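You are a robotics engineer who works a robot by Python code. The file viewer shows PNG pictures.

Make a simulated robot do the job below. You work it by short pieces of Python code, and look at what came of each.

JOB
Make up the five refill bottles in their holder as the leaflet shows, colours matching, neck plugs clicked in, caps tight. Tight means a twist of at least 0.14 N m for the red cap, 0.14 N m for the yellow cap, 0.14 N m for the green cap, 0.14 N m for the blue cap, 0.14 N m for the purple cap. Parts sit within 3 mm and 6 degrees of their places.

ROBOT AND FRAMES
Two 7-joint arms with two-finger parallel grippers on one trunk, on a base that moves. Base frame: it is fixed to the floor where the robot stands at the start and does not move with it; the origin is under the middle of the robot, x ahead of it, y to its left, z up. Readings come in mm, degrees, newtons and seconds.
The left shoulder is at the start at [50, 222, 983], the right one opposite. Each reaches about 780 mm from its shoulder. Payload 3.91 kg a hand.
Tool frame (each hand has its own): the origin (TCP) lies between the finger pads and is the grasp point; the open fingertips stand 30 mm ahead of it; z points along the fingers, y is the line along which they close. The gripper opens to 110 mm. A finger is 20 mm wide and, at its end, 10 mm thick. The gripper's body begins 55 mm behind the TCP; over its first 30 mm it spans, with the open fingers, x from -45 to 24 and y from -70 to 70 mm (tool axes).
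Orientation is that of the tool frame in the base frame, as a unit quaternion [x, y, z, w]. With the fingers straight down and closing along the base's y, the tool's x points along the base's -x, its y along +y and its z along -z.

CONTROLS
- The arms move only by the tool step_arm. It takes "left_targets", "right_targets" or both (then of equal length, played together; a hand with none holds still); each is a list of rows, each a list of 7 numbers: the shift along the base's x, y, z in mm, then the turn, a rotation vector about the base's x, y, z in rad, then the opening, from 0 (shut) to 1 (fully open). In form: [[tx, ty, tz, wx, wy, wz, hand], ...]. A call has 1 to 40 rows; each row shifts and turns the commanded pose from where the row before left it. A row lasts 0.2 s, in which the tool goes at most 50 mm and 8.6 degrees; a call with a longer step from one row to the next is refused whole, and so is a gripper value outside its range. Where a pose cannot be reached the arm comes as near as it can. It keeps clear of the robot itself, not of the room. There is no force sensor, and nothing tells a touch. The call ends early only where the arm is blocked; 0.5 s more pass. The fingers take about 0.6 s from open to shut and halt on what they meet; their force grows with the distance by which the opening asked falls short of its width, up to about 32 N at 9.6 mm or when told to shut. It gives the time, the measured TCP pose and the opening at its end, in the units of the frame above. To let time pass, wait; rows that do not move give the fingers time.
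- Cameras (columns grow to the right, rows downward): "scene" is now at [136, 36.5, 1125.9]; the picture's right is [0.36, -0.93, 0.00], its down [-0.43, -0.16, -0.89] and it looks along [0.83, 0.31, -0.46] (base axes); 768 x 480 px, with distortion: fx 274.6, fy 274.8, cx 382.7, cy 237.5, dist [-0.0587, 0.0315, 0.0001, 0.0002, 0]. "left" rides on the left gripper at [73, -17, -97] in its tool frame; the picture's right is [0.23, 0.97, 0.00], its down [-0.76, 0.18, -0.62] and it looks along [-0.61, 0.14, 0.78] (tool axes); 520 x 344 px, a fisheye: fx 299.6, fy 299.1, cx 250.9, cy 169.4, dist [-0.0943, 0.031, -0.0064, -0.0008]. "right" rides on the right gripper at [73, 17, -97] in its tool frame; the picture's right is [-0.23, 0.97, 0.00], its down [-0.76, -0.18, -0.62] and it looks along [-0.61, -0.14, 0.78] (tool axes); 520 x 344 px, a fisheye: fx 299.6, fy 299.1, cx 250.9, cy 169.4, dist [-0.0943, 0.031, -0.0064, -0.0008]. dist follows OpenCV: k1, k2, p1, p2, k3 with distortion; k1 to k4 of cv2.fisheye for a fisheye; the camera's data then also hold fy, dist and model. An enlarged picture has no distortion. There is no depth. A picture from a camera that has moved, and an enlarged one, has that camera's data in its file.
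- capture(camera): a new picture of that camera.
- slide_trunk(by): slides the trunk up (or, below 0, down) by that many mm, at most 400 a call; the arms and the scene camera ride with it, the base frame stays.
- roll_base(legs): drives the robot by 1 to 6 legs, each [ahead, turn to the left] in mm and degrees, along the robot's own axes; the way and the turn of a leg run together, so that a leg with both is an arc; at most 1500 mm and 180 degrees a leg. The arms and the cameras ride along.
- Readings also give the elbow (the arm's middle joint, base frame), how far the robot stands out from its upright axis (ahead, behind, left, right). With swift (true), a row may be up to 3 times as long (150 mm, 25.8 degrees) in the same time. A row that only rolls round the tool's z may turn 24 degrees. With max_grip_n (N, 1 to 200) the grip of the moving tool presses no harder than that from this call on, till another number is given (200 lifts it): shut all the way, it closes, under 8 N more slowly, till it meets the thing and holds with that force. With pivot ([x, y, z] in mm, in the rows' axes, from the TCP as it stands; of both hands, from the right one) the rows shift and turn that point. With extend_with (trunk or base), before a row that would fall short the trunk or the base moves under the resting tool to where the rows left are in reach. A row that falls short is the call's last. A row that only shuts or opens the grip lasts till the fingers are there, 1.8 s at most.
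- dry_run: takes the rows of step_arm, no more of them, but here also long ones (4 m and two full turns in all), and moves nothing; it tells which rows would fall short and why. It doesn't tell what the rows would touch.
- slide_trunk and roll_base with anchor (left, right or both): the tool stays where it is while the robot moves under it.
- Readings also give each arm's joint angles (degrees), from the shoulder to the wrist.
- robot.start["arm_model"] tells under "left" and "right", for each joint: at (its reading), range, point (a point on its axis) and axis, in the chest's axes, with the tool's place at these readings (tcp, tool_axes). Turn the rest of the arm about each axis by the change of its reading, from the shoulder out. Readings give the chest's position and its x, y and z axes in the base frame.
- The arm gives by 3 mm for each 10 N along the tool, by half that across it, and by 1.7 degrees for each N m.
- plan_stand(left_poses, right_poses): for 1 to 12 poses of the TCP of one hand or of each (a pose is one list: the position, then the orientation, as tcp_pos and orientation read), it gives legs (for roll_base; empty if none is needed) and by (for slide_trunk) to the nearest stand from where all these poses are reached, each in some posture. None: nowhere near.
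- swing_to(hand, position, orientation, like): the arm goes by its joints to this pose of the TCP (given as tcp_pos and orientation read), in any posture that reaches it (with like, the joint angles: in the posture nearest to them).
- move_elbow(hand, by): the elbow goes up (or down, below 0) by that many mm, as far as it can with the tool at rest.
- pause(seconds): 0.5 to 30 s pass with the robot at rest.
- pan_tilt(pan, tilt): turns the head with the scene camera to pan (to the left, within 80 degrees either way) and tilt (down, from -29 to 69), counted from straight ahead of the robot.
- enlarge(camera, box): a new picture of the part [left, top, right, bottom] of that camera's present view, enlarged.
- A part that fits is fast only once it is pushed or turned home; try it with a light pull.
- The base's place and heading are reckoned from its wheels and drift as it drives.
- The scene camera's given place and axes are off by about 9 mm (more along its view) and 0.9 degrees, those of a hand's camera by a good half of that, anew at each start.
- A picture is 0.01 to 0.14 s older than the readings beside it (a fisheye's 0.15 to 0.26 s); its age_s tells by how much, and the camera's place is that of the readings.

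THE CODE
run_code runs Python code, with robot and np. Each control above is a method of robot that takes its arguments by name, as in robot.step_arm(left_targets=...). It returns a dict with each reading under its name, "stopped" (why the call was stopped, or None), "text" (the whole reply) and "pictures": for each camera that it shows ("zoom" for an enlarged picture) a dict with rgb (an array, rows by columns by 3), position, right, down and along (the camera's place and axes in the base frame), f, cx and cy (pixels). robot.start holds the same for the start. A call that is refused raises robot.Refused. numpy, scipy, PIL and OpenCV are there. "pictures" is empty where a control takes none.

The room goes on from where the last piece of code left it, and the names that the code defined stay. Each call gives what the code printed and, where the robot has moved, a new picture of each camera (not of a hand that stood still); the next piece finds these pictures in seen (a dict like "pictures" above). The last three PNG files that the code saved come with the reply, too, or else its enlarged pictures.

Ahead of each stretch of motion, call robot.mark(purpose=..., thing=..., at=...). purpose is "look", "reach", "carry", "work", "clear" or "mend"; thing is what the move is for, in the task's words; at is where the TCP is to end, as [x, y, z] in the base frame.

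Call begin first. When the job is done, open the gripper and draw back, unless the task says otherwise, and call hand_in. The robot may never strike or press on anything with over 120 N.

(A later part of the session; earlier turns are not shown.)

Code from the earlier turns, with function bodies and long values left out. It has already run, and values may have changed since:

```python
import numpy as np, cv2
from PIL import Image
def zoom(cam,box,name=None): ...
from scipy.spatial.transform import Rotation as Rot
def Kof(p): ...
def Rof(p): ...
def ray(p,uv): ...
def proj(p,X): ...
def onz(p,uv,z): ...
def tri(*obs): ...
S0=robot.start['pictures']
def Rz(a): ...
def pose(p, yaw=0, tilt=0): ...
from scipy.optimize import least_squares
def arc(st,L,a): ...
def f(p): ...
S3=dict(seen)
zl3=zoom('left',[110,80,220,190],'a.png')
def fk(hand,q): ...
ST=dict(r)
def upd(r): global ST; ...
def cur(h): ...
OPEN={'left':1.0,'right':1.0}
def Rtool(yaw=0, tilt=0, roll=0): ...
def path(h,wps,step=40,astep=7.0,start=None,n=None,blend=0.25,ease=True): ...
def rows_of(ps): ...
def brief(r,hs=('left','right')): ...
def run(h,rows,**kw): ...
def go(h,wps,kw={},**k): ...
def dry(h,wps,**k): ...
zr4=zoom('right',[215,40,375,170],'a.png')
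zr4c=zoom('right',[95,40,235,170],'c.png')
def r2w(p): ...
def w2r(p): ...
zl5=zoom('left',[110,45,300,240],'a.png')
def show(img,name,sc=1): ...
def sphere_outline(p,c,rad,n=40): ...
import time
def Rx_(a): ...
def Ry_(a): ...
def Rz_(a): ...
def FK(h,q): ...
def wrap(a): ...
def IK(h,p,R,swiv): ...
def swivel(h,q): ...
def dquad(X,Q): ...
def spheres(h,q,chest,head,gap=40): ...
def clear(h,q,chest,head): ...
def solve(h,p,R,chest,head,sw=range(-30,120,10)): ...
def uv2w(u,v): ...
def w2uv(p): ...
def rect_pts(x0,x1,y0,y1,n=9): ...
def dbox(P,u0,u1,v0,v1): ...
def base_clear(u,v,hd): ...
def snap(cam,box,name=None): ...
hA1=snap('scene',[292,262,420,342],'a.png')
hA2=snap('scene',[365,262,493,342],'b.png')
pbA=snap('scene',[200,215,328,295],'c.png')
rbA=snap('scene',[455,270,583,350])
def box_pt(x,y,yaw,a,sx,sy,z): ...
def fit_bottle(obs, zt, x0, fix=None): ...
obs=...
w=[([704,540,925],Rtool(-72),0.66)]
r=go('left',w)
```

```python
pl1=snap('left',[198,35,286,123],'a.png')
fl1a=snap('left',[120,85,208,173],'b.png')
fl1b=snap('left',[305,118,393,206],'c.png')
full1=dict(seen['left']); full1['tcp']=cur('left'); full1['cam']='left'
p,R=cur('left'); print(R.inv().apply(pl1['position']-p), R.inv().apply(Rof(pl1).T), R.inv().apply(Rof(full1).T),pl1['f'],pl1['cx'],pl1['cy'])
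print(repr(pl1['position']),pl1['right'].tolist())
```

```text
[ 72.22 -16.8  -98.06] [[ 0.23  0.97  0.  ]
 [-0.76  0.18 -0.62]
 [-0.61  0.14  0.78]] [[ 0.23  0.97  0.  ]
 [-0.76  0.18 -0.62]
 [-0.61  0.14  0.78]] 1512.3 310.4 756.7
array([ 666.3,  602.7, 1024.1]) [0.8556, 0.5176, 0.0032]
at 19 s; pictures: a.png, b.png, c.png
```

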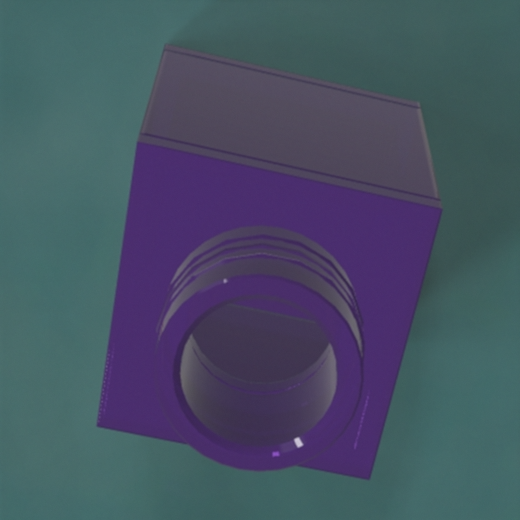

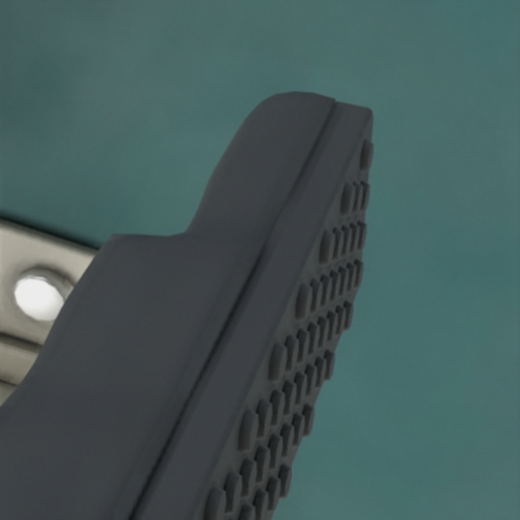

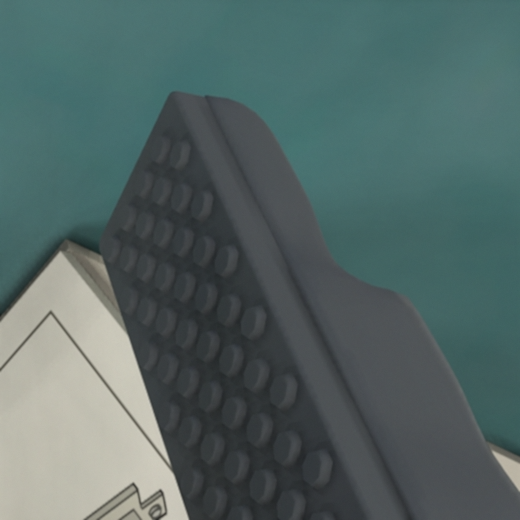

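```python
rr=robot.capture(camera='left'); print(rr['text']); print({k:v for k,v in rr['pictures']['left'].items() if k!='rgb'})
rr2=robot.capture(camera='left'); print(rr2['pictures']['left']['position'])
def fkw(h,r=None):
    r=r or ST; p,R,*_=FK(h,r[h+'_joint angles']); C=np.array(r['chest axes']).T
    return C@p+r['chest position'],Rot.from_matrix(C@R)
print(fkw('left'), fkw('left')[1].as_quat(), cur('left')[0])
print(tri((pbA,(299,178)),(pl1,(442,208))),tri((pbA,(289,271)),(pl1,(138,141))),tri((pbA,(403,260)),(pl1,(97,427))),tri((pbA,(407,165)),(pl1,(370,479))),tri((pbA,(341,329)),(pl1,(165,44))),sep='\n')
obsl=[(pl1,(1,1,1),(442,208)),(pl1,(-1,1,1),(138,141)),(pl1,(-1,-1,1),(97,427)),(pl1,(1,-1,1),(370,479)),(pl1,(-1,1,0),(165,44)),(pl1,(1,1,0),(420,102)),(pl1,'neck',(259,372))]
for zt in(778,783,788): print(zt,fit_bottle(obsl,zt,[700,545,15,38,50,66]))
p,R=cur('left')
for pic,uv in[(fl1a,(372,110)),(fl1b,(174,92)),(fl1b,(100,250))]:
    o=R.inv().apply(pic['position']-p); d=R.inv().apply(ray(pic,uv)); print(o+d*(30-o[2])/d[2])
```

```text
taken
{'position': array([ 666.3,  602.7, 1024.1]), 'right': array([0.86, 0.52, 0.  ]), 'down': array([ 0.41, -0.67,  0.62]), 'along': array([ 0.32, -0.53, -0.79]), 'f': 299.6, 'cx': 250.9, 'cy': 169.4, 'fy': 299.1, 'dist': array([-0.09,  0.03, -0.01, -0.  ]), 'model': 'fisheye', 'age_s': 0.198}
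[ 666.3  602.7 1024.1]
(array([706.39, 540.07, 925.16]), Rotation.from_matrix(array([[-0.31,  0.95, -0.  ],
                            [ 0.95,  0.31,  0.01],
                            [ 0.01,  0.  , -1.  ]]))) [ 0.59  0.81  0.   -0.  ] [704.6 539.9 925.6]
(array([712.65, 558.29, 833.57]), array([0.53, 0.53]))
(array([677.44, 545.97, 835.08]), array([0.5, 0.5]))
(array([688.39, 510.63, 835.65]), array([0.88, 0.88]))
(array([723.41, 523.3 , 835.74]), array([1.55, 1.55]))
(array([677.26, 546.66, 791.15]), array([0.66, 0.66]))
778 (array([702.46, 531.53,  19.01,  39.62,  49.43,  65.56]), np.float64(0.15009856942893238))
783 (array([701.72, 532.98,  19.01,  38.82,  48.43,  64.23]), np.float64(0.14704902064191558))
788 (array([700.99, 534.42,  19.01,  38.01,  47.43,  62.9 ]), np.float64(0.1439994715313599))
[  8.78 -36.16  30.  ]
[ 9.28 43.21 30.  ]
[-10.64  43.45  30.  ]
at 19 s; pictures: none, as the robot has not moved
```

```python
def camtool(h):
    s=1 if h=='left' else -1
    r0=robot.start; R=Rot.from_quat(r0[h+'_orientation']); 
    return np.array([73,-17.*s,-97]), R.inv().as_matrix()@Rof(S0[h])
CT={h:camtool(h) for h in('left','right')}
print(CT)
def tool_ray(pic,uv,h):
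    return CT[h][0], CT[h][1]@(Rof(pic).T@ray(pic,uv))
for nm,pic,uv in[('72 -y near',fl1a,(372,110)),('110 -y near',zl3,(208,87)),('110 -y far',zl3,(212,234)),('110 -y near',zl5,(144,150)),('72 +y near',fl1b,(174,92)),('72 +y far',fl1b,(100,250)),('110 +y near',S3['left'],(366,137)),('110 +y far',S3['left'],(350,161))]:
    o,d=tool_ray(pic,uv,'left'); print(nm,o+d*(30-o[2])/d[2])
for nm,pic,uv in[('110 +y near',zr4,(452,238)),('110 +y far',zr4,(448,358)),('110 -y near',zr4c,(208,400)),('110 -y far',zr4c,(260,490))]:
    o,d=tool_ray(pic,uv,'right'); print('right',nm,o+d*(30-o[2])/d[2])
```

```text
{'left': (array([ 73., -17., -97.]), array([[ 0.23, -0.76, -0.61],
       [ 0.97,  0.18,  0.14],
       [ 0.  , -0.62,  0.78]])), 'right': (array([ 73.,  17., -97.]), array([[-0.23, -0.76, -0.61],
       [ 0.97, -0.18, -0.14],
       [ 0.  , -0.62,  0.78]]))}
72 -y near [  9.66 -36.31  30.  ]
110 -y near [  9.66 -52.62  30.  ]
110 -y far [ -9.53 -52.06  30.  ]
110 -y near [  9.61 -52.55  30.  ]
72 +y near [10.21 42.48 30.  ]
72 +y far [-9.59 42.75 30.  ]
110 +y near [10.02 60.43 30.  ]
110 +y far [-7.09 58.06 30.  ]
right 110 +y near [ 8.81 57.87 30.  ]
right 110 +y far [-13.68  57.69  30.  ]
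right 110 -y near [  8.74 -61.53  30.  ]
right 110 -y far [-11.6 -61.5  30. ]
at 19 s; pictures: none, as the robot has not moved
```

```python
r=go('left',[([698.5,533.3,868],Rtool(-71)),([698.5,533.3,844],)],step=30)
pl2=snap('left',[170,70,320,220],'a.png')
sp2=snap('scene',[200,205,328,285],'b.png')
```

```text
left [699.2, 533.2, 844.6] [0.581, 0.814, -0.001, 0.0] gap 72.5 q [43.6, 55.3, -66.9, 111.0, 61.0, -83.7, -28.4] elb [474.7, 713.6, 1074.0]
t 20.5 chest [372.6, 233.7, 1203.5] stopped None
at 21 s; pictures: scene, left, a.png, b.png
```

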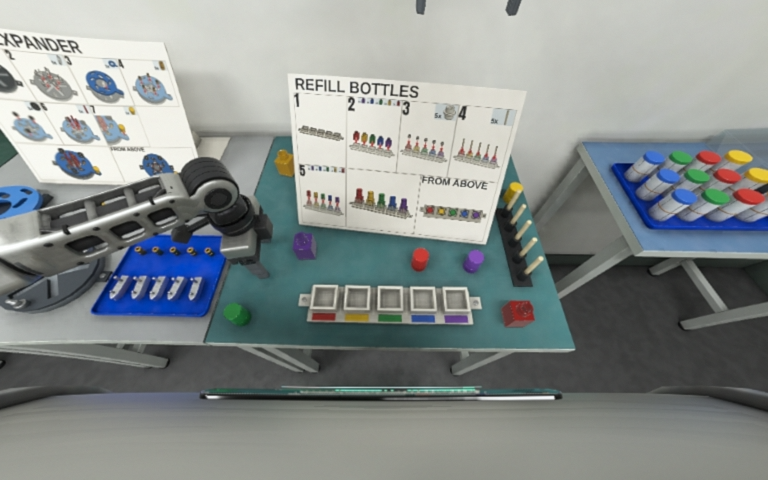

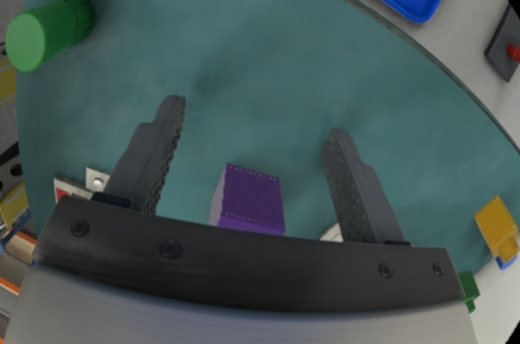

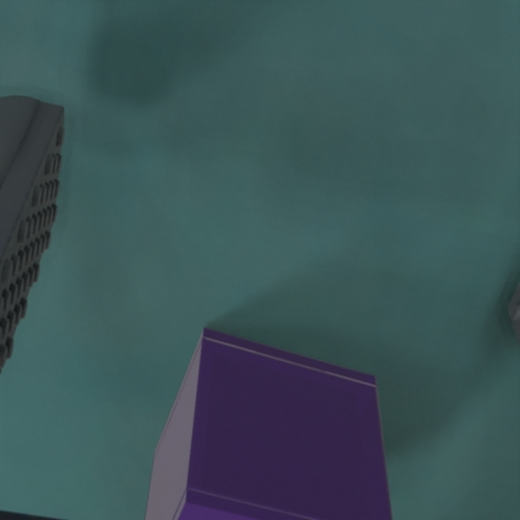

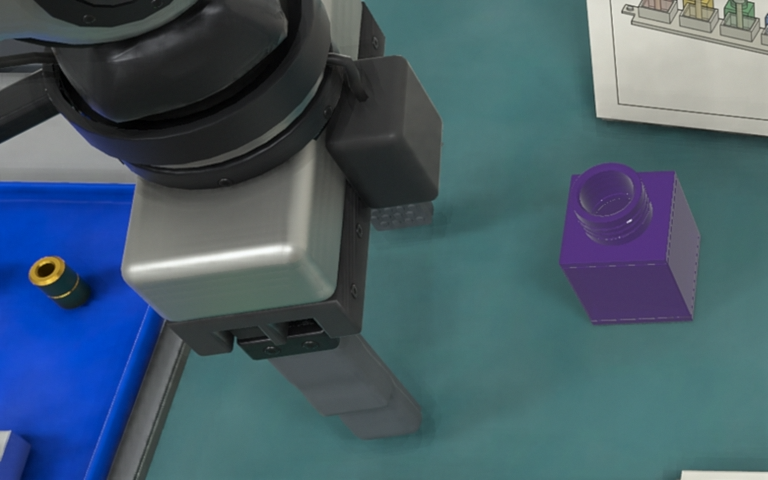

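```python
obs=[(sp2,(-1,1,1),(560,264)),(sp2,(-1,-1,1),(666,263)),(sp2,(1,-1,1),(675,172)),(sp2,(1,1,1),(572,175)),(sp2,(-1,1,0),(592,324)),(sp2,(-1,-1,0),(693,321)),(sp2,(1,-1,0),(700,237)),(sp2,'neck',(609,191))]
print(fit_bottle(obs,787,[700,470,10,38,50,66]))
print(tri((sp2,(560,264)),(pl2,(187,490))),tri((sp2,(592,324)),(pl2,(205,328))))
obsl=[(pl2,(-1,1,1),(187,490)),(pl2,(-1,1,0),(205,328)),(pl2,(1,1,0),(374,376))]
for zt in (783,787,791,795): print(zt,fit_bottle(obsl,zt,[700,470,10,38,50,66],fix=(37,46,62)))
p,R=cur('left')
img=sp2['rgb'].copy()
for loc in [(10,-36,30),(-10,-36,30),(10,-46,30),(-10,-46,30),(-10,36,30),(10,36,30),(-24,-58,-55),(24,-58,-55)]:
    cv2.circle(img,tuple(np.int32(proj(sp2,p+R.apply(loc)))),3,(255,0,0),-1)
show(img,'a.png')
o,d=tool_ray(pl2,(64,107),'left'); print(o+d*(30-o[2])/d[2])
fl2=snap('left',[305,118,393,206],'b.png')
```

```text
(array([739.56, 457.01,  11.6 ,  35.5 ,  43.41,  59.71]), np.float64(0.925002952373409))
(array([718.41, 474.42, 820.51]), array([4.87, 4.87])) (array([718.31, 476.46, 774.21]), array([5.72, 5.72]))
783 (array([731.92, 470.86,  12.63,  38.  ,  50.  ,  66.  ]), np.float64(0.7871837099801489))
787 (array([729.88, 473.72,  11.53,  38.  ,  50.  ,  66.  ]), np.float64(0.6955559824743213))
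791 (array([727.81, 476.57,  10.36,  38.  ,  50.  ,  66.  ]), np.float64(1.086348299620237))
795 (array([725.71, 479.43,   9.12,  38.  ,  50.  ,  66.  ]), np.float64(1.5785638417988266))
[  9.71 -33.93  30.  ]
at 21 s; pictures: a.png, b.png
```

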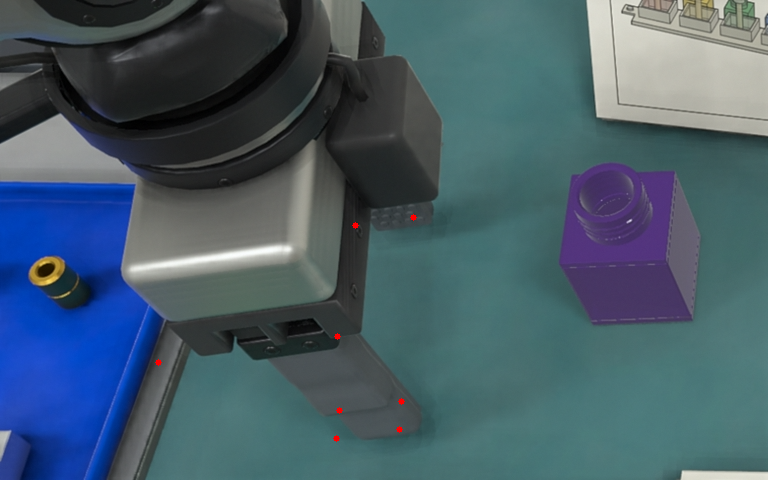

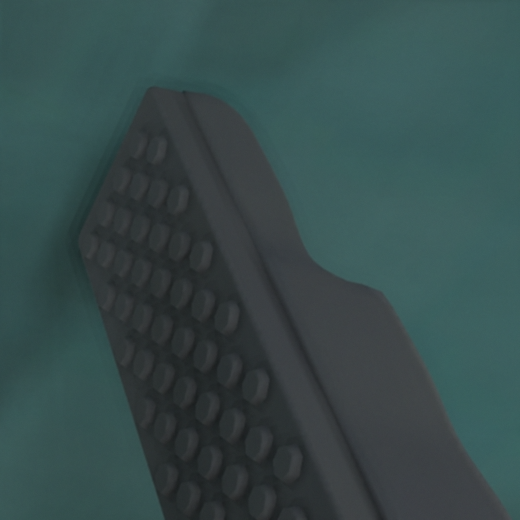

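```python
def rest(t=0.5):
    r=upd(robot.pause(seconds=t)); return r
r=rest(); brief(r,('left',))
pl3=snap('left',[190,130,320,260],'a.png')
sp3=snap('scene',[240,205,368,285],'b.png')
print(pl3['position'],pl2['position'],sp3['position'],sp2['position'])
```

```text
left [699.1, 533.4, 845.1] [0.58, 0.815, 0.0, 0.001] gap 72.5 q [43.7, 55.3, -66.8, 111.1, 61.0, -83.7, -28.3] elb [474.7, 713.6, 1074.0]
t 21.0 chest [372.6, 233.7, 1203.5] stopped None
[658.2 596.4 942.3] [658.4 596.2 941.9] [ 486.3  252.9 1297.7] [ 486.3  252.9 1297.7]
at 21 s; pictures: scene, a.png, b.png
```

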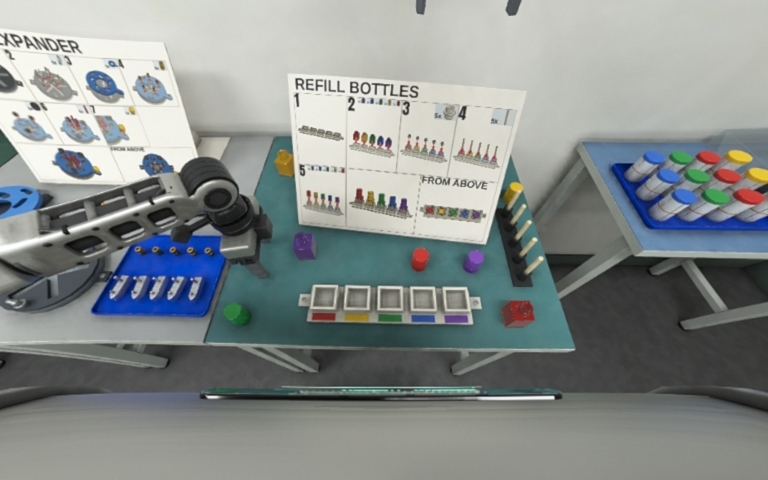

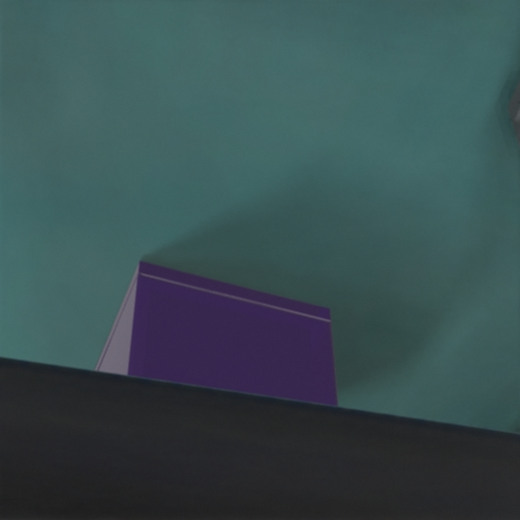

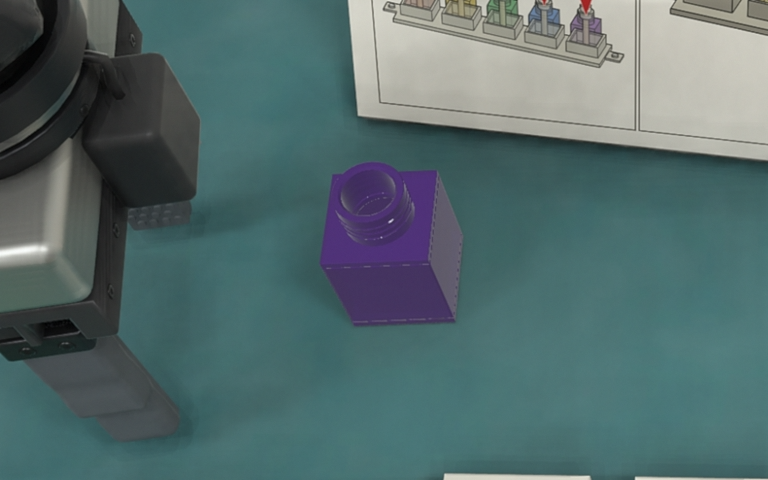

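```python
obs=[(sp3,(-1,1,1),(320,265)),(sp3,(-1,-1,1),(428,263)),(sp3,(1,-1,1),(438,171)),(sp3,(1,1,1),(333,174)),(sp3,(-1,1,0),(353,326)),(sp3,(-1,-1,0),(456,322)),(sp3,(1,-1,0),(463,238)),(sp3,'neck',(369,191))]
print(fit_bottle(obs,787,[700,470,10,38,50,66]))
print(tri((sp3,(353,326)),(pl3,(140,260))))
for zt in (783,787,791,795):
    A=onz(pl3,[(140,260),(329,309)],zt); d=A[1]-A[0]; a=np.linalg.norm(d); d/=a
    print(zt,A.mean(0)+np.array([d[1],-d[0],0])*18,a,np.degrees(np.arctan2(d[1],d[0])))
```

```text
(array([739.46, 456.87,  11.58,  35.65,  43.81,  60.12]), np.float64(0.6529084150749376))
(array([716.15, 467.6 , 795.89]), array([1.59, 1.59]))
783 [746.53 442.25 783.  ] 40.116345409219846 12.233103823005463
787 [744.41 445.68 787.  ] 39.1090297680593 12.233103823005408
791 [742.29 449.1  791.  ] 38.10171412689876 12.233103823005429
795 [740.16 452.53 795.  ] 37.094398485738104 12.233103823005408
at 21 s; pictures: none, as the robot has not moved
```

```python
robot.mark(purpose='mend',thing='purple bottle',at=[737,451,848])
r=go('left',[([726.5,497,848],Rtool(-78)),([737,451,848],)],step=30)
rest()
pl4=snap('left',[175,50,335,210],'a.png')
sp4=snap('scene',[240,205,368,285],'b.png')
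```

```text
left [737.6, 450.3, 846.5] [0.629, 0.777, -0.001, -0.001] gap 72.5 q [49.9, 39.3, -71.3, 104.5, 58.9, -89.4, -27.2] elb [544.3, 663.7, 1050.3]
t 22.6 chest [370.7, 234.2, 1201.2] stopped None
at 23 s; pictures: scene, left, a.png, b.png
```

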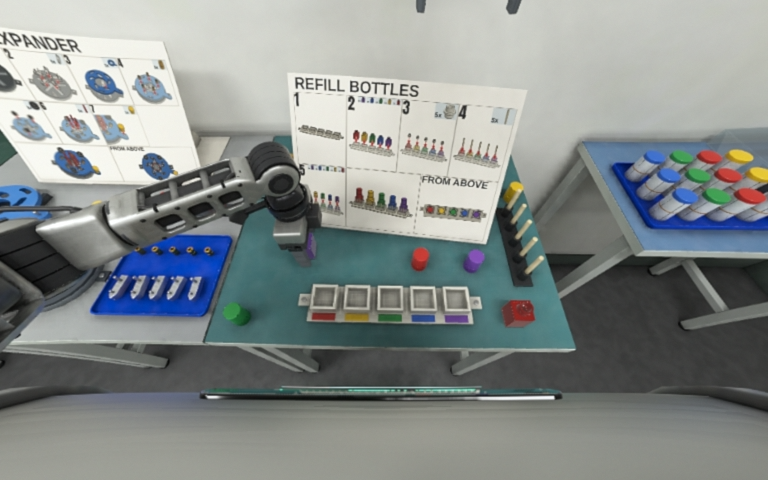

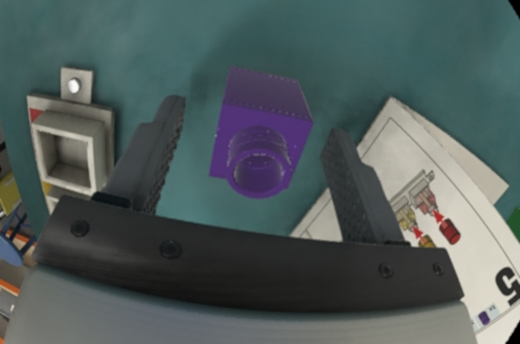

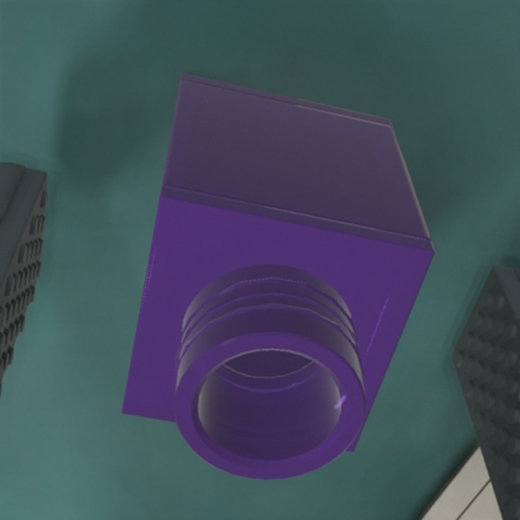

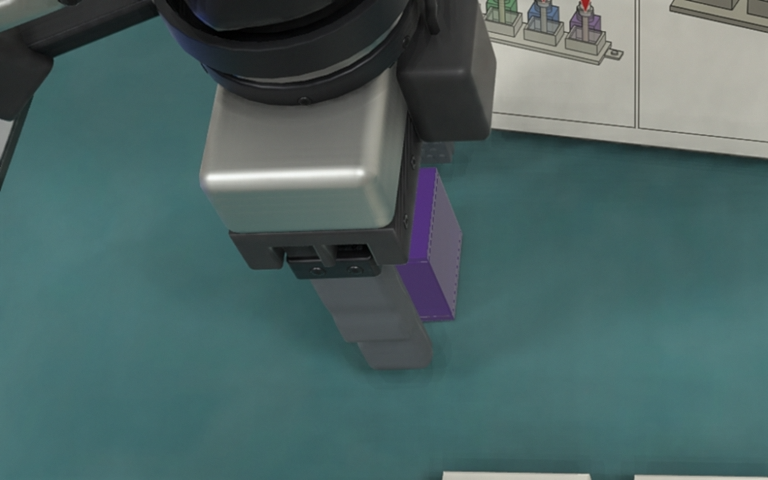

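```python
obsl=[(pl3,(-1,1,0),(140,260)),(pl3,(1,1,0),(329,309)),(pl4,(-1,1,0),(182,73)),(pl4,(1,1,0),(391,119)),(pl4,(-1,1,1),(162,194)),(pl4,(1,1,1),(434,251)),(pl4,(-1,-1,1),(122,412)),(pl4,(1,-1,1),(354,452)),(pl4,'neck',(268,402))]
for zt in (786,789,792,795,798):
    v,e=fit_bottle(obsl,zt,[738,450,10,38,50,66]); p,R=cur('left'); print(zt,v,round(e,2),R.inv().apply(np.r_[v[:2],zt+v[4]]-p))
for pic,uv in[(pl2,(64,107)),(fl2,(152,87)),(fl2,(78,240)),(pl4,(47,172)),(pl4,(497,266)),(pl4,(454,357))]:
    o,d=tool_ray(pic,uv,'left'); print(o+d*(30-o[2])/d[2])
print(R.inv().apply(pl4['position']-p))
```

```text
786 [742.94 448.38  12.51  40.33  45.62  61.85] 4.54 [-3.07  4.82 14.87]
789 [741.96 450.25  12.55  39.4   45.61  61.44] 3.52 [-1.04  4.25 11.88]
792 [740.99 452.12  12.59  38.48  45.6   61.03] 2.51 [0.98 3.68 8.89]
795 [740.01 453.98  12.63  37.55  45.59  60.62] 1.5 [3.01 3.11 5.9 ]
798 [739.04 455.85  12.68  36.62  45.58  60.21] 1.0 [5.03 2.55 2.91]
[  9.71 -33.93  30.  ]
[10.23 40.15 30.  ]
[-8.89 39.98 30.  ]
[  9.81 -34.    30.  ]
[10.25 40.4  30.  ]
[-9.01 40.44 30.  ]
[ 73.98 -16.38 -99.77]
at 23 s; pictures: none, as the robot has not moved
```

```python
hl4=snap('left',[10,55,150,215],'a.png')
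```

```text
at 23 s; pictures: a.png
```

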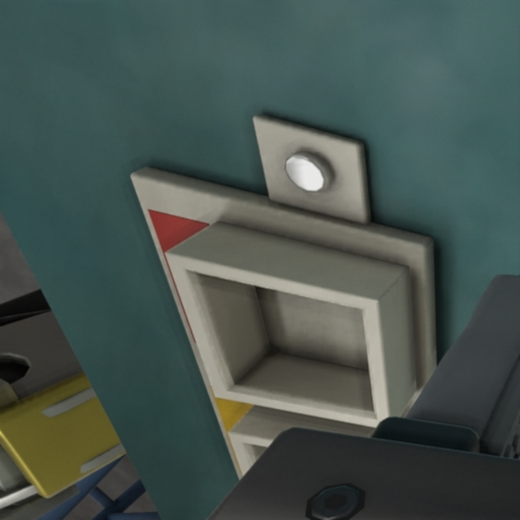

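```python
def fit_sock(obs,zf,x0):
    def f(v):
        x,y,yaw,A,H=v; e=[]
        for p,k,uv in obs:
            X=box_pt(x,y,yaw,A,k[0],k[1],zf+H*k[2]); e+=list((proj(p,X)-uv)*np.linalg.norm(X-p['position'])/p['f'])
        return np.array(e)
    s=least_squares(f,x0); return s.x,np.abs(s.fun).max()
obs=[(hl4,(-1,1,1),(164,254)),(hl4,(1,1,1),(377,303)),(hl4,(-1,1,0),(213,221)),(hl4,(1,1,0),(407,268)),(hl4,(-1,-1,1),(220,396))]
for zf in(798,802,806): print(zf,fit_sock(obs,zf,[642,388,8,47,20]))
```

```text
798 (array([635.65, 378.61,   9.47,  50.51,  17.75]), np.float64(1.1149443005079733))
802 (array([637.55, 382.42,   9.47,  49.14,  17.27]), np.float64(1.0848512159335473))
806 (array([639.46, 386.22,   9.47,  47.78,  16.79]), np.float64(1.0547579468666792))
at 23 s; pictures: none, as the robot has not moved
```

```python
def rel(h,d,rv=(0,0,0),o=None,n=1):
    o=OPEN[h] if o is None else o
    return [[float(d[0])/n,float(d[1])/n,float(d[2])/n,float(rv[0])/n,float(rv[1])/n,float(rv[2])/n,float(o)] for i in range(n)]
robot.mark(purpose='reach',thing='purple bottle',at=[736.5,455.3,852])
r=run('left',rel('left',(-1,4.7,5),(0,0,np.radians(0.6)))+rel('left',(0,0,0),o=0.0),max_grip_n=22)
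robot.mark(purpose='carry',thing='purple bottle',at=[676,148,858])
p,R=cur('left')
r=go('left',[(p+[-2,-4,28],),([705,400,925],Rtool(-80)),([672,200,920],Rtool(-81.5)),([674,150,892],)],step=45)
rest()
cl1=snap('left',[130,10,370,250],'a.png')
cs1=snap('scene',[385,250,513,330],'b.png')
```

```text
left [736.7, 456.3, 851.2] [0.627, 0.779, -0.001, 0.0] gap 35.3 q [49.9, 40.4, -70.7, 105.4, 59.4, -89.6, -27.1] elb [539.4, 668.5, 1053.0]
t 25.1 chest [370.7, 234.2, 1201.2] stopped None
left [673.3, 150.1, 892.2] [0.652, 0.758, 0.002, 0.0] gap 35.3 q [60.8, -9.2, -88.3, 90.4, 61.0, -96.2, 6.7] elb [646.1, 436.0, 1061.2]
t 27.5 chest [370.7, 234.2, 1201.5] stopped None
at 28 s; pictures: scene, left, a.png, b.png
```

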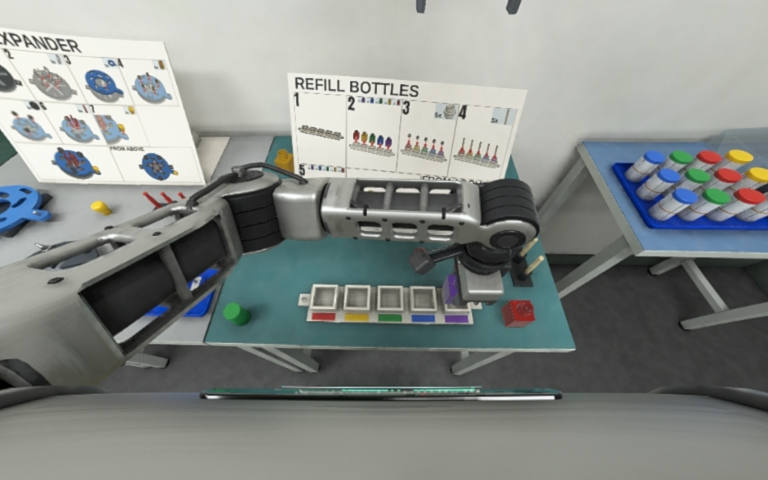

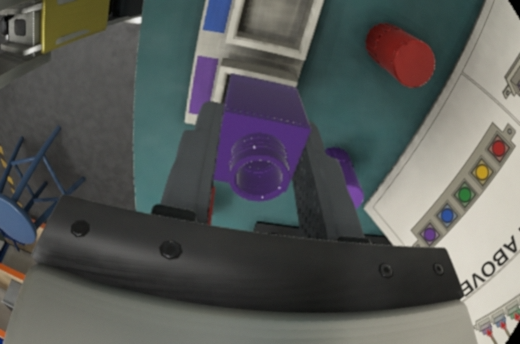

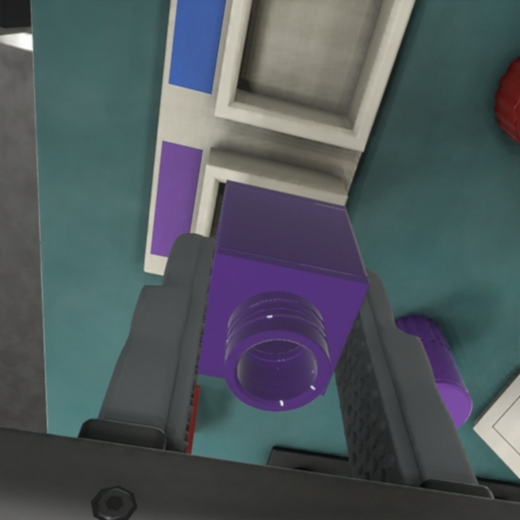

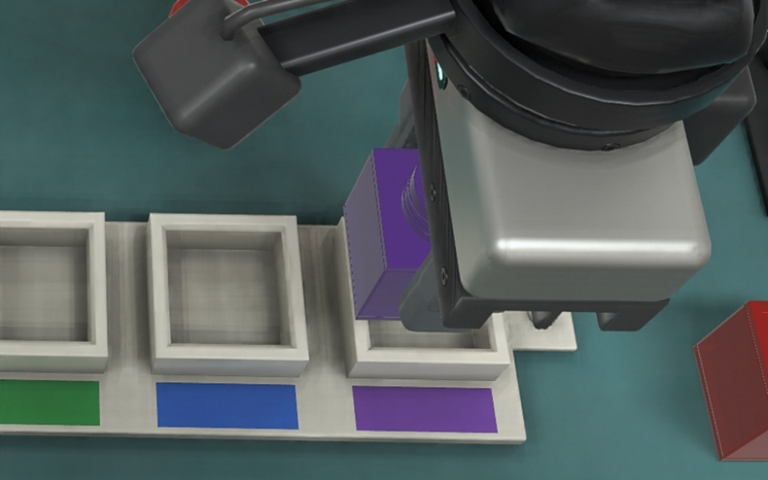

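```python
cl2=snap('left',[190,0,330,130],'a.png')
cl3=snap('left',[205,65,325,205],'b.png')
```

```text
at 28 s; pictures: a.png, b.png
```

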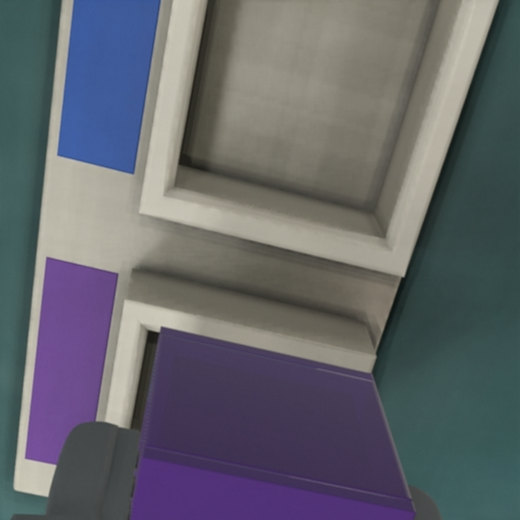

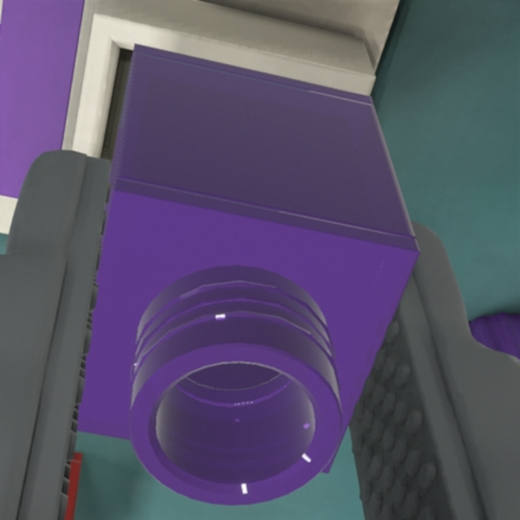

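```python
from collections import OrderedDict
CAMAX={'left':CT['left'][1],'right':CT['right'][1]}
CAL={'scene':np.zeros(6),'left':np.zeros(6),'right':np.zeros(6)}
def corr(pic,cal,noise=None):
    R=Rof(pic); U,_,Vt=np.linalg.svd(R); R=U@Vt
    pos=pic['position']+R@cal[:3]; R=R@Rot.from_rotvec(np.radians(cal[3:])).as_matrix()
    if noise is not None:
        pos=pos+noise[:3]; R=Rot.from_rotvec(np.radians(noise[3:])).as_matrix()@R
    return pos,R
def fix(pic):
    pos,R=corr(pic,CAL[pic['cam']]); q=dict(pic); q.update(position=pos,right=R[:,0],down=R[:,1],along=R[:,2]); return q
def nrm(pic,uv):
    d=Rof(pic).T@ray(pic,uv) if pic.get('model') else np.array([(uv[0]-pic['cx'])/pic['f'],(uv[1]-pic['cy'])/pic['f'],1.])
    return d/np.linalg.norm(d)
class BA:
    def __init__(s): s.P=OrderedDict(); s.obs=[]; s.extra=[]
    def par(s,n,v,sig): 
        v=np.atleast_1d(np.array(v,float)); s.P[n]=[v.copy(),v.copy(),np.broadcast_to(np.array(sig,float),v.shape).copy()]
    def state(s,pic):
        k='n_'+pic['cam']+str(np.round(pic['position'],1))
        if k not in s.P: s.par(k,np.zeros(6),[.8,.8,.8,.08,.08,.08] if pic['cam']!='scene' else [1.,1.,1.,.08,.08,.08])
        return k
    def add(s,pic,fn,uv,tool=False,sig=2.0,tag=''):
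        s.obs.append((pic,None if tool else s.state(pic),fn,nrm(pic,uv),sig/pic['f'],tag or str(uv)))
    def unpack(s,x):
        V={};i=0
        for n,(v,_,_) in s.P.items(): V[n]=x[i:i+len(v)]; i+=len(v)
        return V
    def res(s,x,det=False):
        V=s.unpack(x); cache={}; e=[]
        for pic,k,fn,d,sg,tag in s.obs:
            key=(pic['cam'],k)
            if key not in cache:
                if k is None:
                    h=pic['cam']; A=CAMAX[h]; cache[key]=corr(dict(position=CT[h][0],right=A[:,0],down=A[:,1],along=A[:,2]),V[h])
                else: cache[key]=corr(pic,V[pic['cam']],V[k])
            pos,R=cache[key]; c=(fn(V)-pos)@R; D=np.sqrt(c@c); c=c/D
            e.append((c-d)/np.hypot(sg,0.08/D))
        if det: return e
        pr=(x-s.x0)/s.sg
        return np.concatenate(e+[pr]+[np.atleast_1d(f(V)) for f in s.extra])
    def solve(s,verbose=True):
        x=np.concatenate([v[0] for v in s.P.values()]); s.x0=np.concatenate([v[1] for v in s.P.values()]); s.sg=np.concatenate([v[2] for v in s.P.values()])
        o=least_squares(s.res,x,loss='soft_l1',f_scale=2.0,max_nfev=30,x_scale=np.minimum(s.sg,1))
        s.V=s.unpack(o.x); s.SD=s.unpack(np.sqrt(np.diag(np.linalg.inv(o.jac.T@o.jac))))
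        for n in s.P: s.P[n][0]=s.V[n].copy()
        if verbose:
            for n in s.P:
                if not n.startswith('n_'): print(n,s.V[n],'+-',s.SD[n])
            E=np.array([np.linalg.norm(a) for a in s.res(o.x,True)]); print('rms',np.sqrt((E**2).mean()),[(s.obs[i][5],round(E[i],1)) for i in np.argsort(-E)[:6]])
        return s.V
def place(P,loc): # P = x,y,z,yaw
    a=np.radians(P[3]); c,s_=np.cos(a),np.sin(a)
    return np.array([P[0]+c*loc[0]-s_*loc[1],P[1]+s_*loc[0]+c*loc[1],P[2]+loc[2]])
# holder dims: pitch, outer, wall, label front, label back, label width, plate thickness
def Sx(H,i,sx,sy,top=1): return lambda V: place(V[H],[sx*V['hd'][1]/2,(2-i)*V['hd'][0]+sy*V['hd'][1]/2,top*V['hd'][2]])
def Lx(H,i,sx,sy): return lambda V: place(V[H],[V['hd'][3 if sx<0 else 4],(2-i)*V['hd'][0]+sy*V['hd'][5]/2,0.2])
def Bloc(V,k):
    a,Hb,Hn=V['bd']; return np.array([0,0,Hn]) if k=='neck' else np.array([k[0]*a/2,k[1]*a/2,k[2]*Hb])
def Bx(B,k): return lambda V: place([V[B][0],V[B][1],V['zt'][0],V[B][2]],Bloc(V,k))
def B6(B,k): return lambda V: V[B][:3]+Rot.from_rotvec(np.radians(V[B][3:]*[1,1,0])).apply(Rz_(np.radians(V[B][5]))@Bloc(V,k))
G=BA()
G.par('scene',np.zeros(6),[5,5,8,.6,.6,.6]); G.par('left',np.zeros(6),[3,3,4,.35,.35,.35]); G.par('right',np.zeros(6),[3,3,4,.35,.35,.35])
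G.par('hd',[60,47,20,-42,-28,44],20); G.par('bd',[36,45,60],10); G.par('zt',797,30); G.par('HA',[660,268,801,8.3],50)
C4=[(1,1),(1,-1),(-1,-1),(-1,1)]
def add_sock(G,pic,H,i,uvs,top=1):
    for c,uv in zip(C4,uvs):
        if uv: G.add(pic,Sx(H,i,*c,top),uv)
def add_lab(G,pic,H,i,uvs):
    for c,uv in zip(C4,uvs):
        if uv: G.add(pic,Lx(H,i,*c),uv)
add_sock(G,hA1,'HA',0,[(131,132),(279,135),(266,279),(110,276)]); add_sock(G,hA1,'HA',1,[(324,136),(471,138),(465,283),(310,280)])
add_sock(G,hA2,'HA',3,[(269,142),(416,145),(429,290),(272,287)]); add_sock(G,hA2,'HA',4,[(461,146),(609,149),(631,293),(476,290)])
add_lab(G,hA1,'HA',0,[(126,301),(264,304),(261,348),(119,346)]); add_lab(G,hA1,'HA',2,[(517,309),(657,310),(658,355),(516,353)]); add_lab(G,hA2,'HA',4,[(472,315),(612,317),(618,362),(477,360)])
add_sock(G,cl2,'HA',3,[None,(404,277),(139,212),None]); add_sock(G,cl2,'HA',4,[(376,356),None,None,(126,299)]); add_sock(G,cl2,'HA',4,[(366,322),None,None,(132,269)],0)
add_lab(G,cl2,'HA',3,[None,(134,174),(57,155),None]); add_lab(G,cl2,'HA',4,[(118,274),None,(25,459),(47,257)])
add_sock(G,hl4,'HA',0,[(377,303),None,None,(164,254)]); add_sock(G,hl4,'HA',0,[(407,268),None,None,(213,221)],0); add_lab(G,hl4,'HA',0,[None,None,None,(148,210)])
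add_sock(G,cs1,'HA',3,[(149,213),(297,216),(309,361),(153,359)]); add_sock(G,cs1,'HA',4,[None,None,(510,364),(355,362)]); add_lab(G,cs1,'HA',4,[(352,386),(492,388),(498,433),(357,431)])
G.par('pb1',[700,534,19],50); G.par('pb2',[738,455,12],50)
for p_,k,uv in [(pbA,(-1,1,1),(289,271)),(pbA,(-1,-1,1),(403,260)),(pbA,(1,-1,1),(407,165)),(pbA,(1,1,1),(299,178)),(pbA,(-1,1,0),(341,329)),(pbA,(-1,-1,0),(445,316)),(pbA,(1,-1,0),(449,226)),(pbA,'neck',(329,193)),(pl1,(1,1,1),(442,208)),(pl1,(-1,1,1),(138,141)),(pl1,(-1,-1,1),(97,427)),(pl1,(1,-1,1),(370,479)),(pl1,(-1,1,0),(165,44)),(pl1,(1,1,0),(420,102)),(pl1,'neck',(259,372))]: G.add(p_,Bx('pb1',k),uv)
for p_,k,uv in [(sp3,(-1,1,1),(320,265)),(sp3,(-1,-1,1),(428,263)),(sp3,(1,-1,1),(438,171)),(sp3,(1,1,1),(333,174)),(sp3,(-1,1,0),(353,326)),(sp3,(-1,-1,0),(456,322)),(sp3,(1,-1,0),(463,238)),(sp3,'neck',(369,191))]+obsl: G.add(p_,Bx('pb2',k),uv)
G.par('held',[673,150,838,0,0,8.5],[50,50,50,2,2,10])
for k,uv in [((-1,1,0),(135,44)),((1,1,0),(371,97)),((-1,1,1),(113,190)),((1,1,1),(419,251)),((-1,-1,1),(79,431)),((1,-1,1),(328,473)),('neck',(236,423))]: G.add(cl3,B6('held',k),uv)
for k,uv in [((1,1,0),(343,209)),((-1,1,0),(355,319)),((1,1,1),(372,149)),((-1,1,1),(386,269))]: G.add(cs1,B6('held',k),uv)
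G.par('fing',[0.9,9.7],[0.7,0.5])
def Fx(gap,sy,sx): return lambda V: np.array([sx*V['fing'][1],sy*(gap/2+V['fing'][0]),29.7])
G.add(pl2,Fx(72.5,-1,1),(64,107),tool=True,sig=3);G.add(fl2,Fx(72.5,1,1),(152,87),tool=True,sig=3);G.add(fl2,Fx(72.5,1,-1),(78,240),tool=True,sig=6)
G.add(zl3,Fx(110,-1,1),(208,87),tool=True,sig=3) if zl3.setdefault('cam','left') else 0
V=G.solve()
def sockpos(V,H,i): return place(V[H],[0,(2-i)*V['hd'][0],0])
print('socket',sockpos(V,'HA',4),'delta',sockpos(V,'HA',4)-V['held'][:3],V['HA'][3]-V['held'][5])
```

```text
scene [  1.91  -3.26 -21.58   0.08   0.08  -0.18] +- [2.44 2.65 2.34 0.27 0.23 0.16]
left [-2.96 -0.31 -0.04 -0.06 -0.1   0.18] +- [0.55 0.66 1.85 0.2  0.19 0.15]
right [-0. -0.  0.  0. -0. -0.] +- [3.   3.   4.   0.35 0.35 0.35]
hd [ 61.9   47.36  17.36 -40.   -26.1   43.94] +- [0.22 0.22 0.49 0.27 0.26 0.3 ]
bd [35.98 44.84 59.62] +- [0.21 0.48 0.59]
zt [800.47] +- [1.95]
HA [654.39 263.39 806.56   8.48] +- [0.73 1.15 1.86 0.16]
pb1 [696.28 536.61  18.75] +- [0.88 1.13 0.31]
pb2 [735.06 455.63  12.14] +- [0.77 1.18 0.33]
held [672.9  149.75 841.83  -0.02  -0.1    9.15] +- [0.9  1.37 1.96 0.38 0.35 0.4 ]
fing [0.65 9.59] +- [0.54 0.32]
rms 0.7012704422111907 [('(79, 431)', np.float64(4.1)), ('(403, 260)', np.float64(2.2)), ('(272, 287)', np.float64(1.4)), ('(266, 279)', np.float64(1.4)), ('(369, 191)', np.float64(1.3)), ('(328, 473)', np.float64(1.2))]
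socket [672.66 140.95 806.56] delta [ -0.24  -8.8  -35.28] -0.6682164536140363
at 28 s; pictures: none, as the robot has not moved
```

```python
for c in CAL: CAL[c]=V[c].copy()
r=run('left',rel('left',(-0.25,-8.8,-14.5),(0,0,np.radians(-0.6)),n=2))
rest()
cl4=snap('left',[190,5,330,145],'a.png')
cs2=snap('scene',[385,250,513,330],'b.png')
```

```text
left [673.3, 142.9, 878.9] [0.655, 0.756, 0.002, 0.0] gap 35.3 q [59.7, -10.8, -89.7, 87.4, 59.8, -94.4, 5.5] elb [643.8, 428.1, 1055.7]
t 28.8 chest [370.7, 234.2, 1201.5] stopped None
at 29 s; pictures: scene, left, a.png, b.png
```

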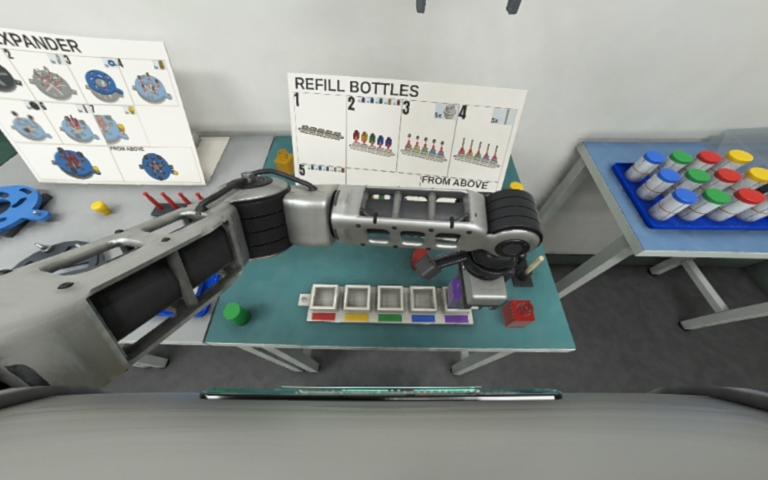

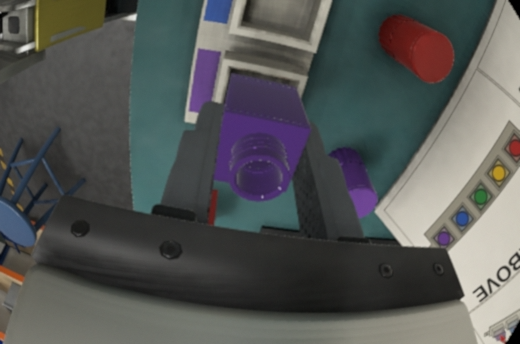

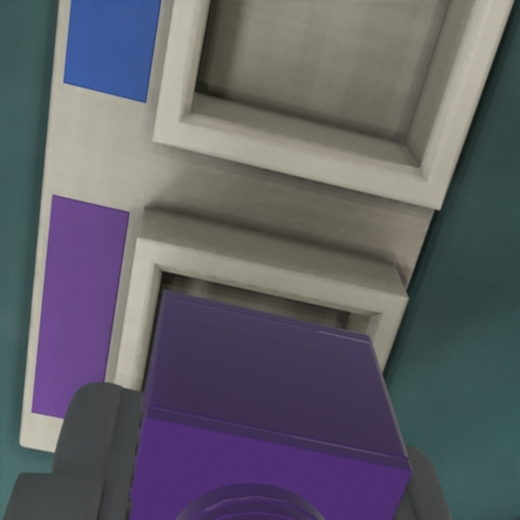

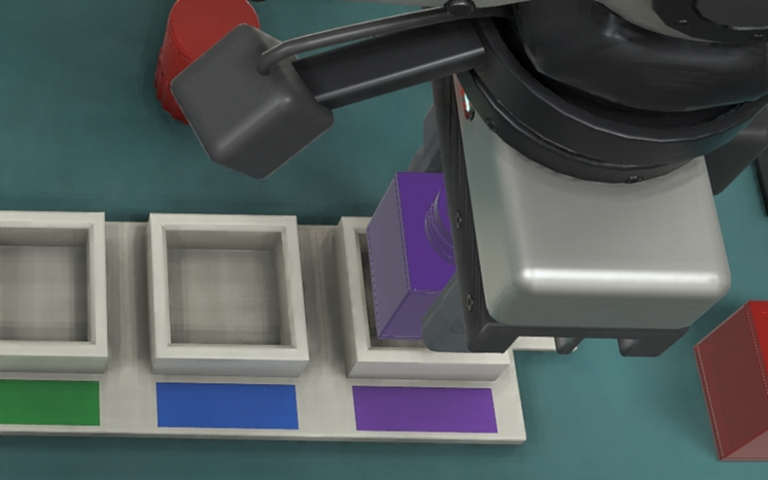

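```python
add_sock(G,cl4,'HA',3,[None,(441,210),(153,142),None]); add_sock(G,cl4,'HA',4,[(408,297),None,None,(138,238)]); add_sock(G,cl4,'HA',4,[(397,263),None,None,(145,207)],0)
add_lab(G,cl4,'HA',3,[None,(146,102),(63,83),None]); add_lab(G,cl4,'HA',4,[(129,211),None,(31,412),(52,195)])
add_sock(G,cs2,'HA',3,[(149,213),(297,216),(309,361),(153,359)]); add_sock(G,cs2,'HA',4,[(340,217),None,(510,364),(355,362)])
G.par('held2',[673,142,828,0,0,8.5],[50,50,50,1,1,10])
for k,uv in [((-1,1,0),(163,290)),((1,1,0),(370,336)),((-1,1,1),(144,417)),((1,1,1),(412,471))]: G.add(cl4,B6('held2',k),uv)
for k,uv in [((1,1,0),(366,228)),((-1,1,0),(377,337)),((1,1,1),(397,172)),((-1,1,1),(411,292))]: G.add(cs2,B6('held2',k),uv)
t0=time.time();V=G.solve();print(time.time()-t0)
print('socket',sockpos(V,'HA',4),'delta',sockpos(V,'HA',4)-V['held2'][:3],V['HA'][3]-V['held2'][5])
```

```text
scene [  1.95  -3.83 -21.17   0.01   0.07  -0.2 ] +- [2.32 2.5  2.14 0.26 0.22 0.14]
left [-2.97 -0.36 -0.04 -0.08 -0.09  0.17] +- [0.52 0.64 1.84 0.19 0.18 0.14]
right [ 0.  0. -0. -0. -0. -0.] +- [3.   3.   4.   0.35 0.35 0.35]
hd [ 61.9   47.33  17.31 -40.05 -26.16  43.9 ] +- [0.19 0.18 0.42 0.22 0.21 0.25]
bd [35.99 44.78 59.56] +- [0.19 0.45 0.56]
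zt [800.41] +- [1.91]
HA [654.51 263.4  806.46   8.5 ] +- [0.62 1.04 1.81 0.13]
pb1 [696.25 536.53  18.75] +- [0.86 1.12 0.31]
pb2 [735.12 455.61  12.14] +- [0.75 1.15 0.32]
held [673.   149.79 841.84  -0.01  -0.09   9.15] +- [0.75 1.2  1.92 0.37 0.35 0.4 ]
fing [0.65 9.59] +- [0.54 0.32]
held2 [672.89 140.23 828.26   0.07  -0.24   8.28] +- [0.78 1.22 2.02 0.43 0.4  0.53]
rms 0.6717137326777086 [('(79, 431)', np.float64(4.1)), ('(403, 260)', np.float64(2.2)), ('(272, 287)', np.float64(1.5)), ('(266, 279)', np.float64(1.4)), ('(369, 191)', np.float64(1.4)), ('(328, 473)', np.float64(1.2))]
4.408561944961548
socket [672.82 140.96 806.46] delta [ -0.08   0.74 -21.8 ] 0.22382850135186416
at 29 s; pictures: none, as the robot has not moved
```

```python
r=run('left',rel('left',(0,0.6,-4))+rel('left',(0,0,-15),n=2)+rel('left',(0,0,-3.5)))
rest()
cl5=snap('left',[190,5,330,145],'a.png')
cs3=snap('scene',[385,250,513,330],'b.png')
```

```text
left [672.5, 142.2, 856.7] [0.655, 0.756, 0.001, 0.001] gap 35.3 q [57.9, -10.7, -91.5, 85.2, 58.2, -91.8, 4.4] elb [635.9, 426.2, 1050.5]
t 30.5 chest [370.5, 234.3, 1201.5] stopped None
at 31 s; pictures: scene, left, a.png, b.png
```

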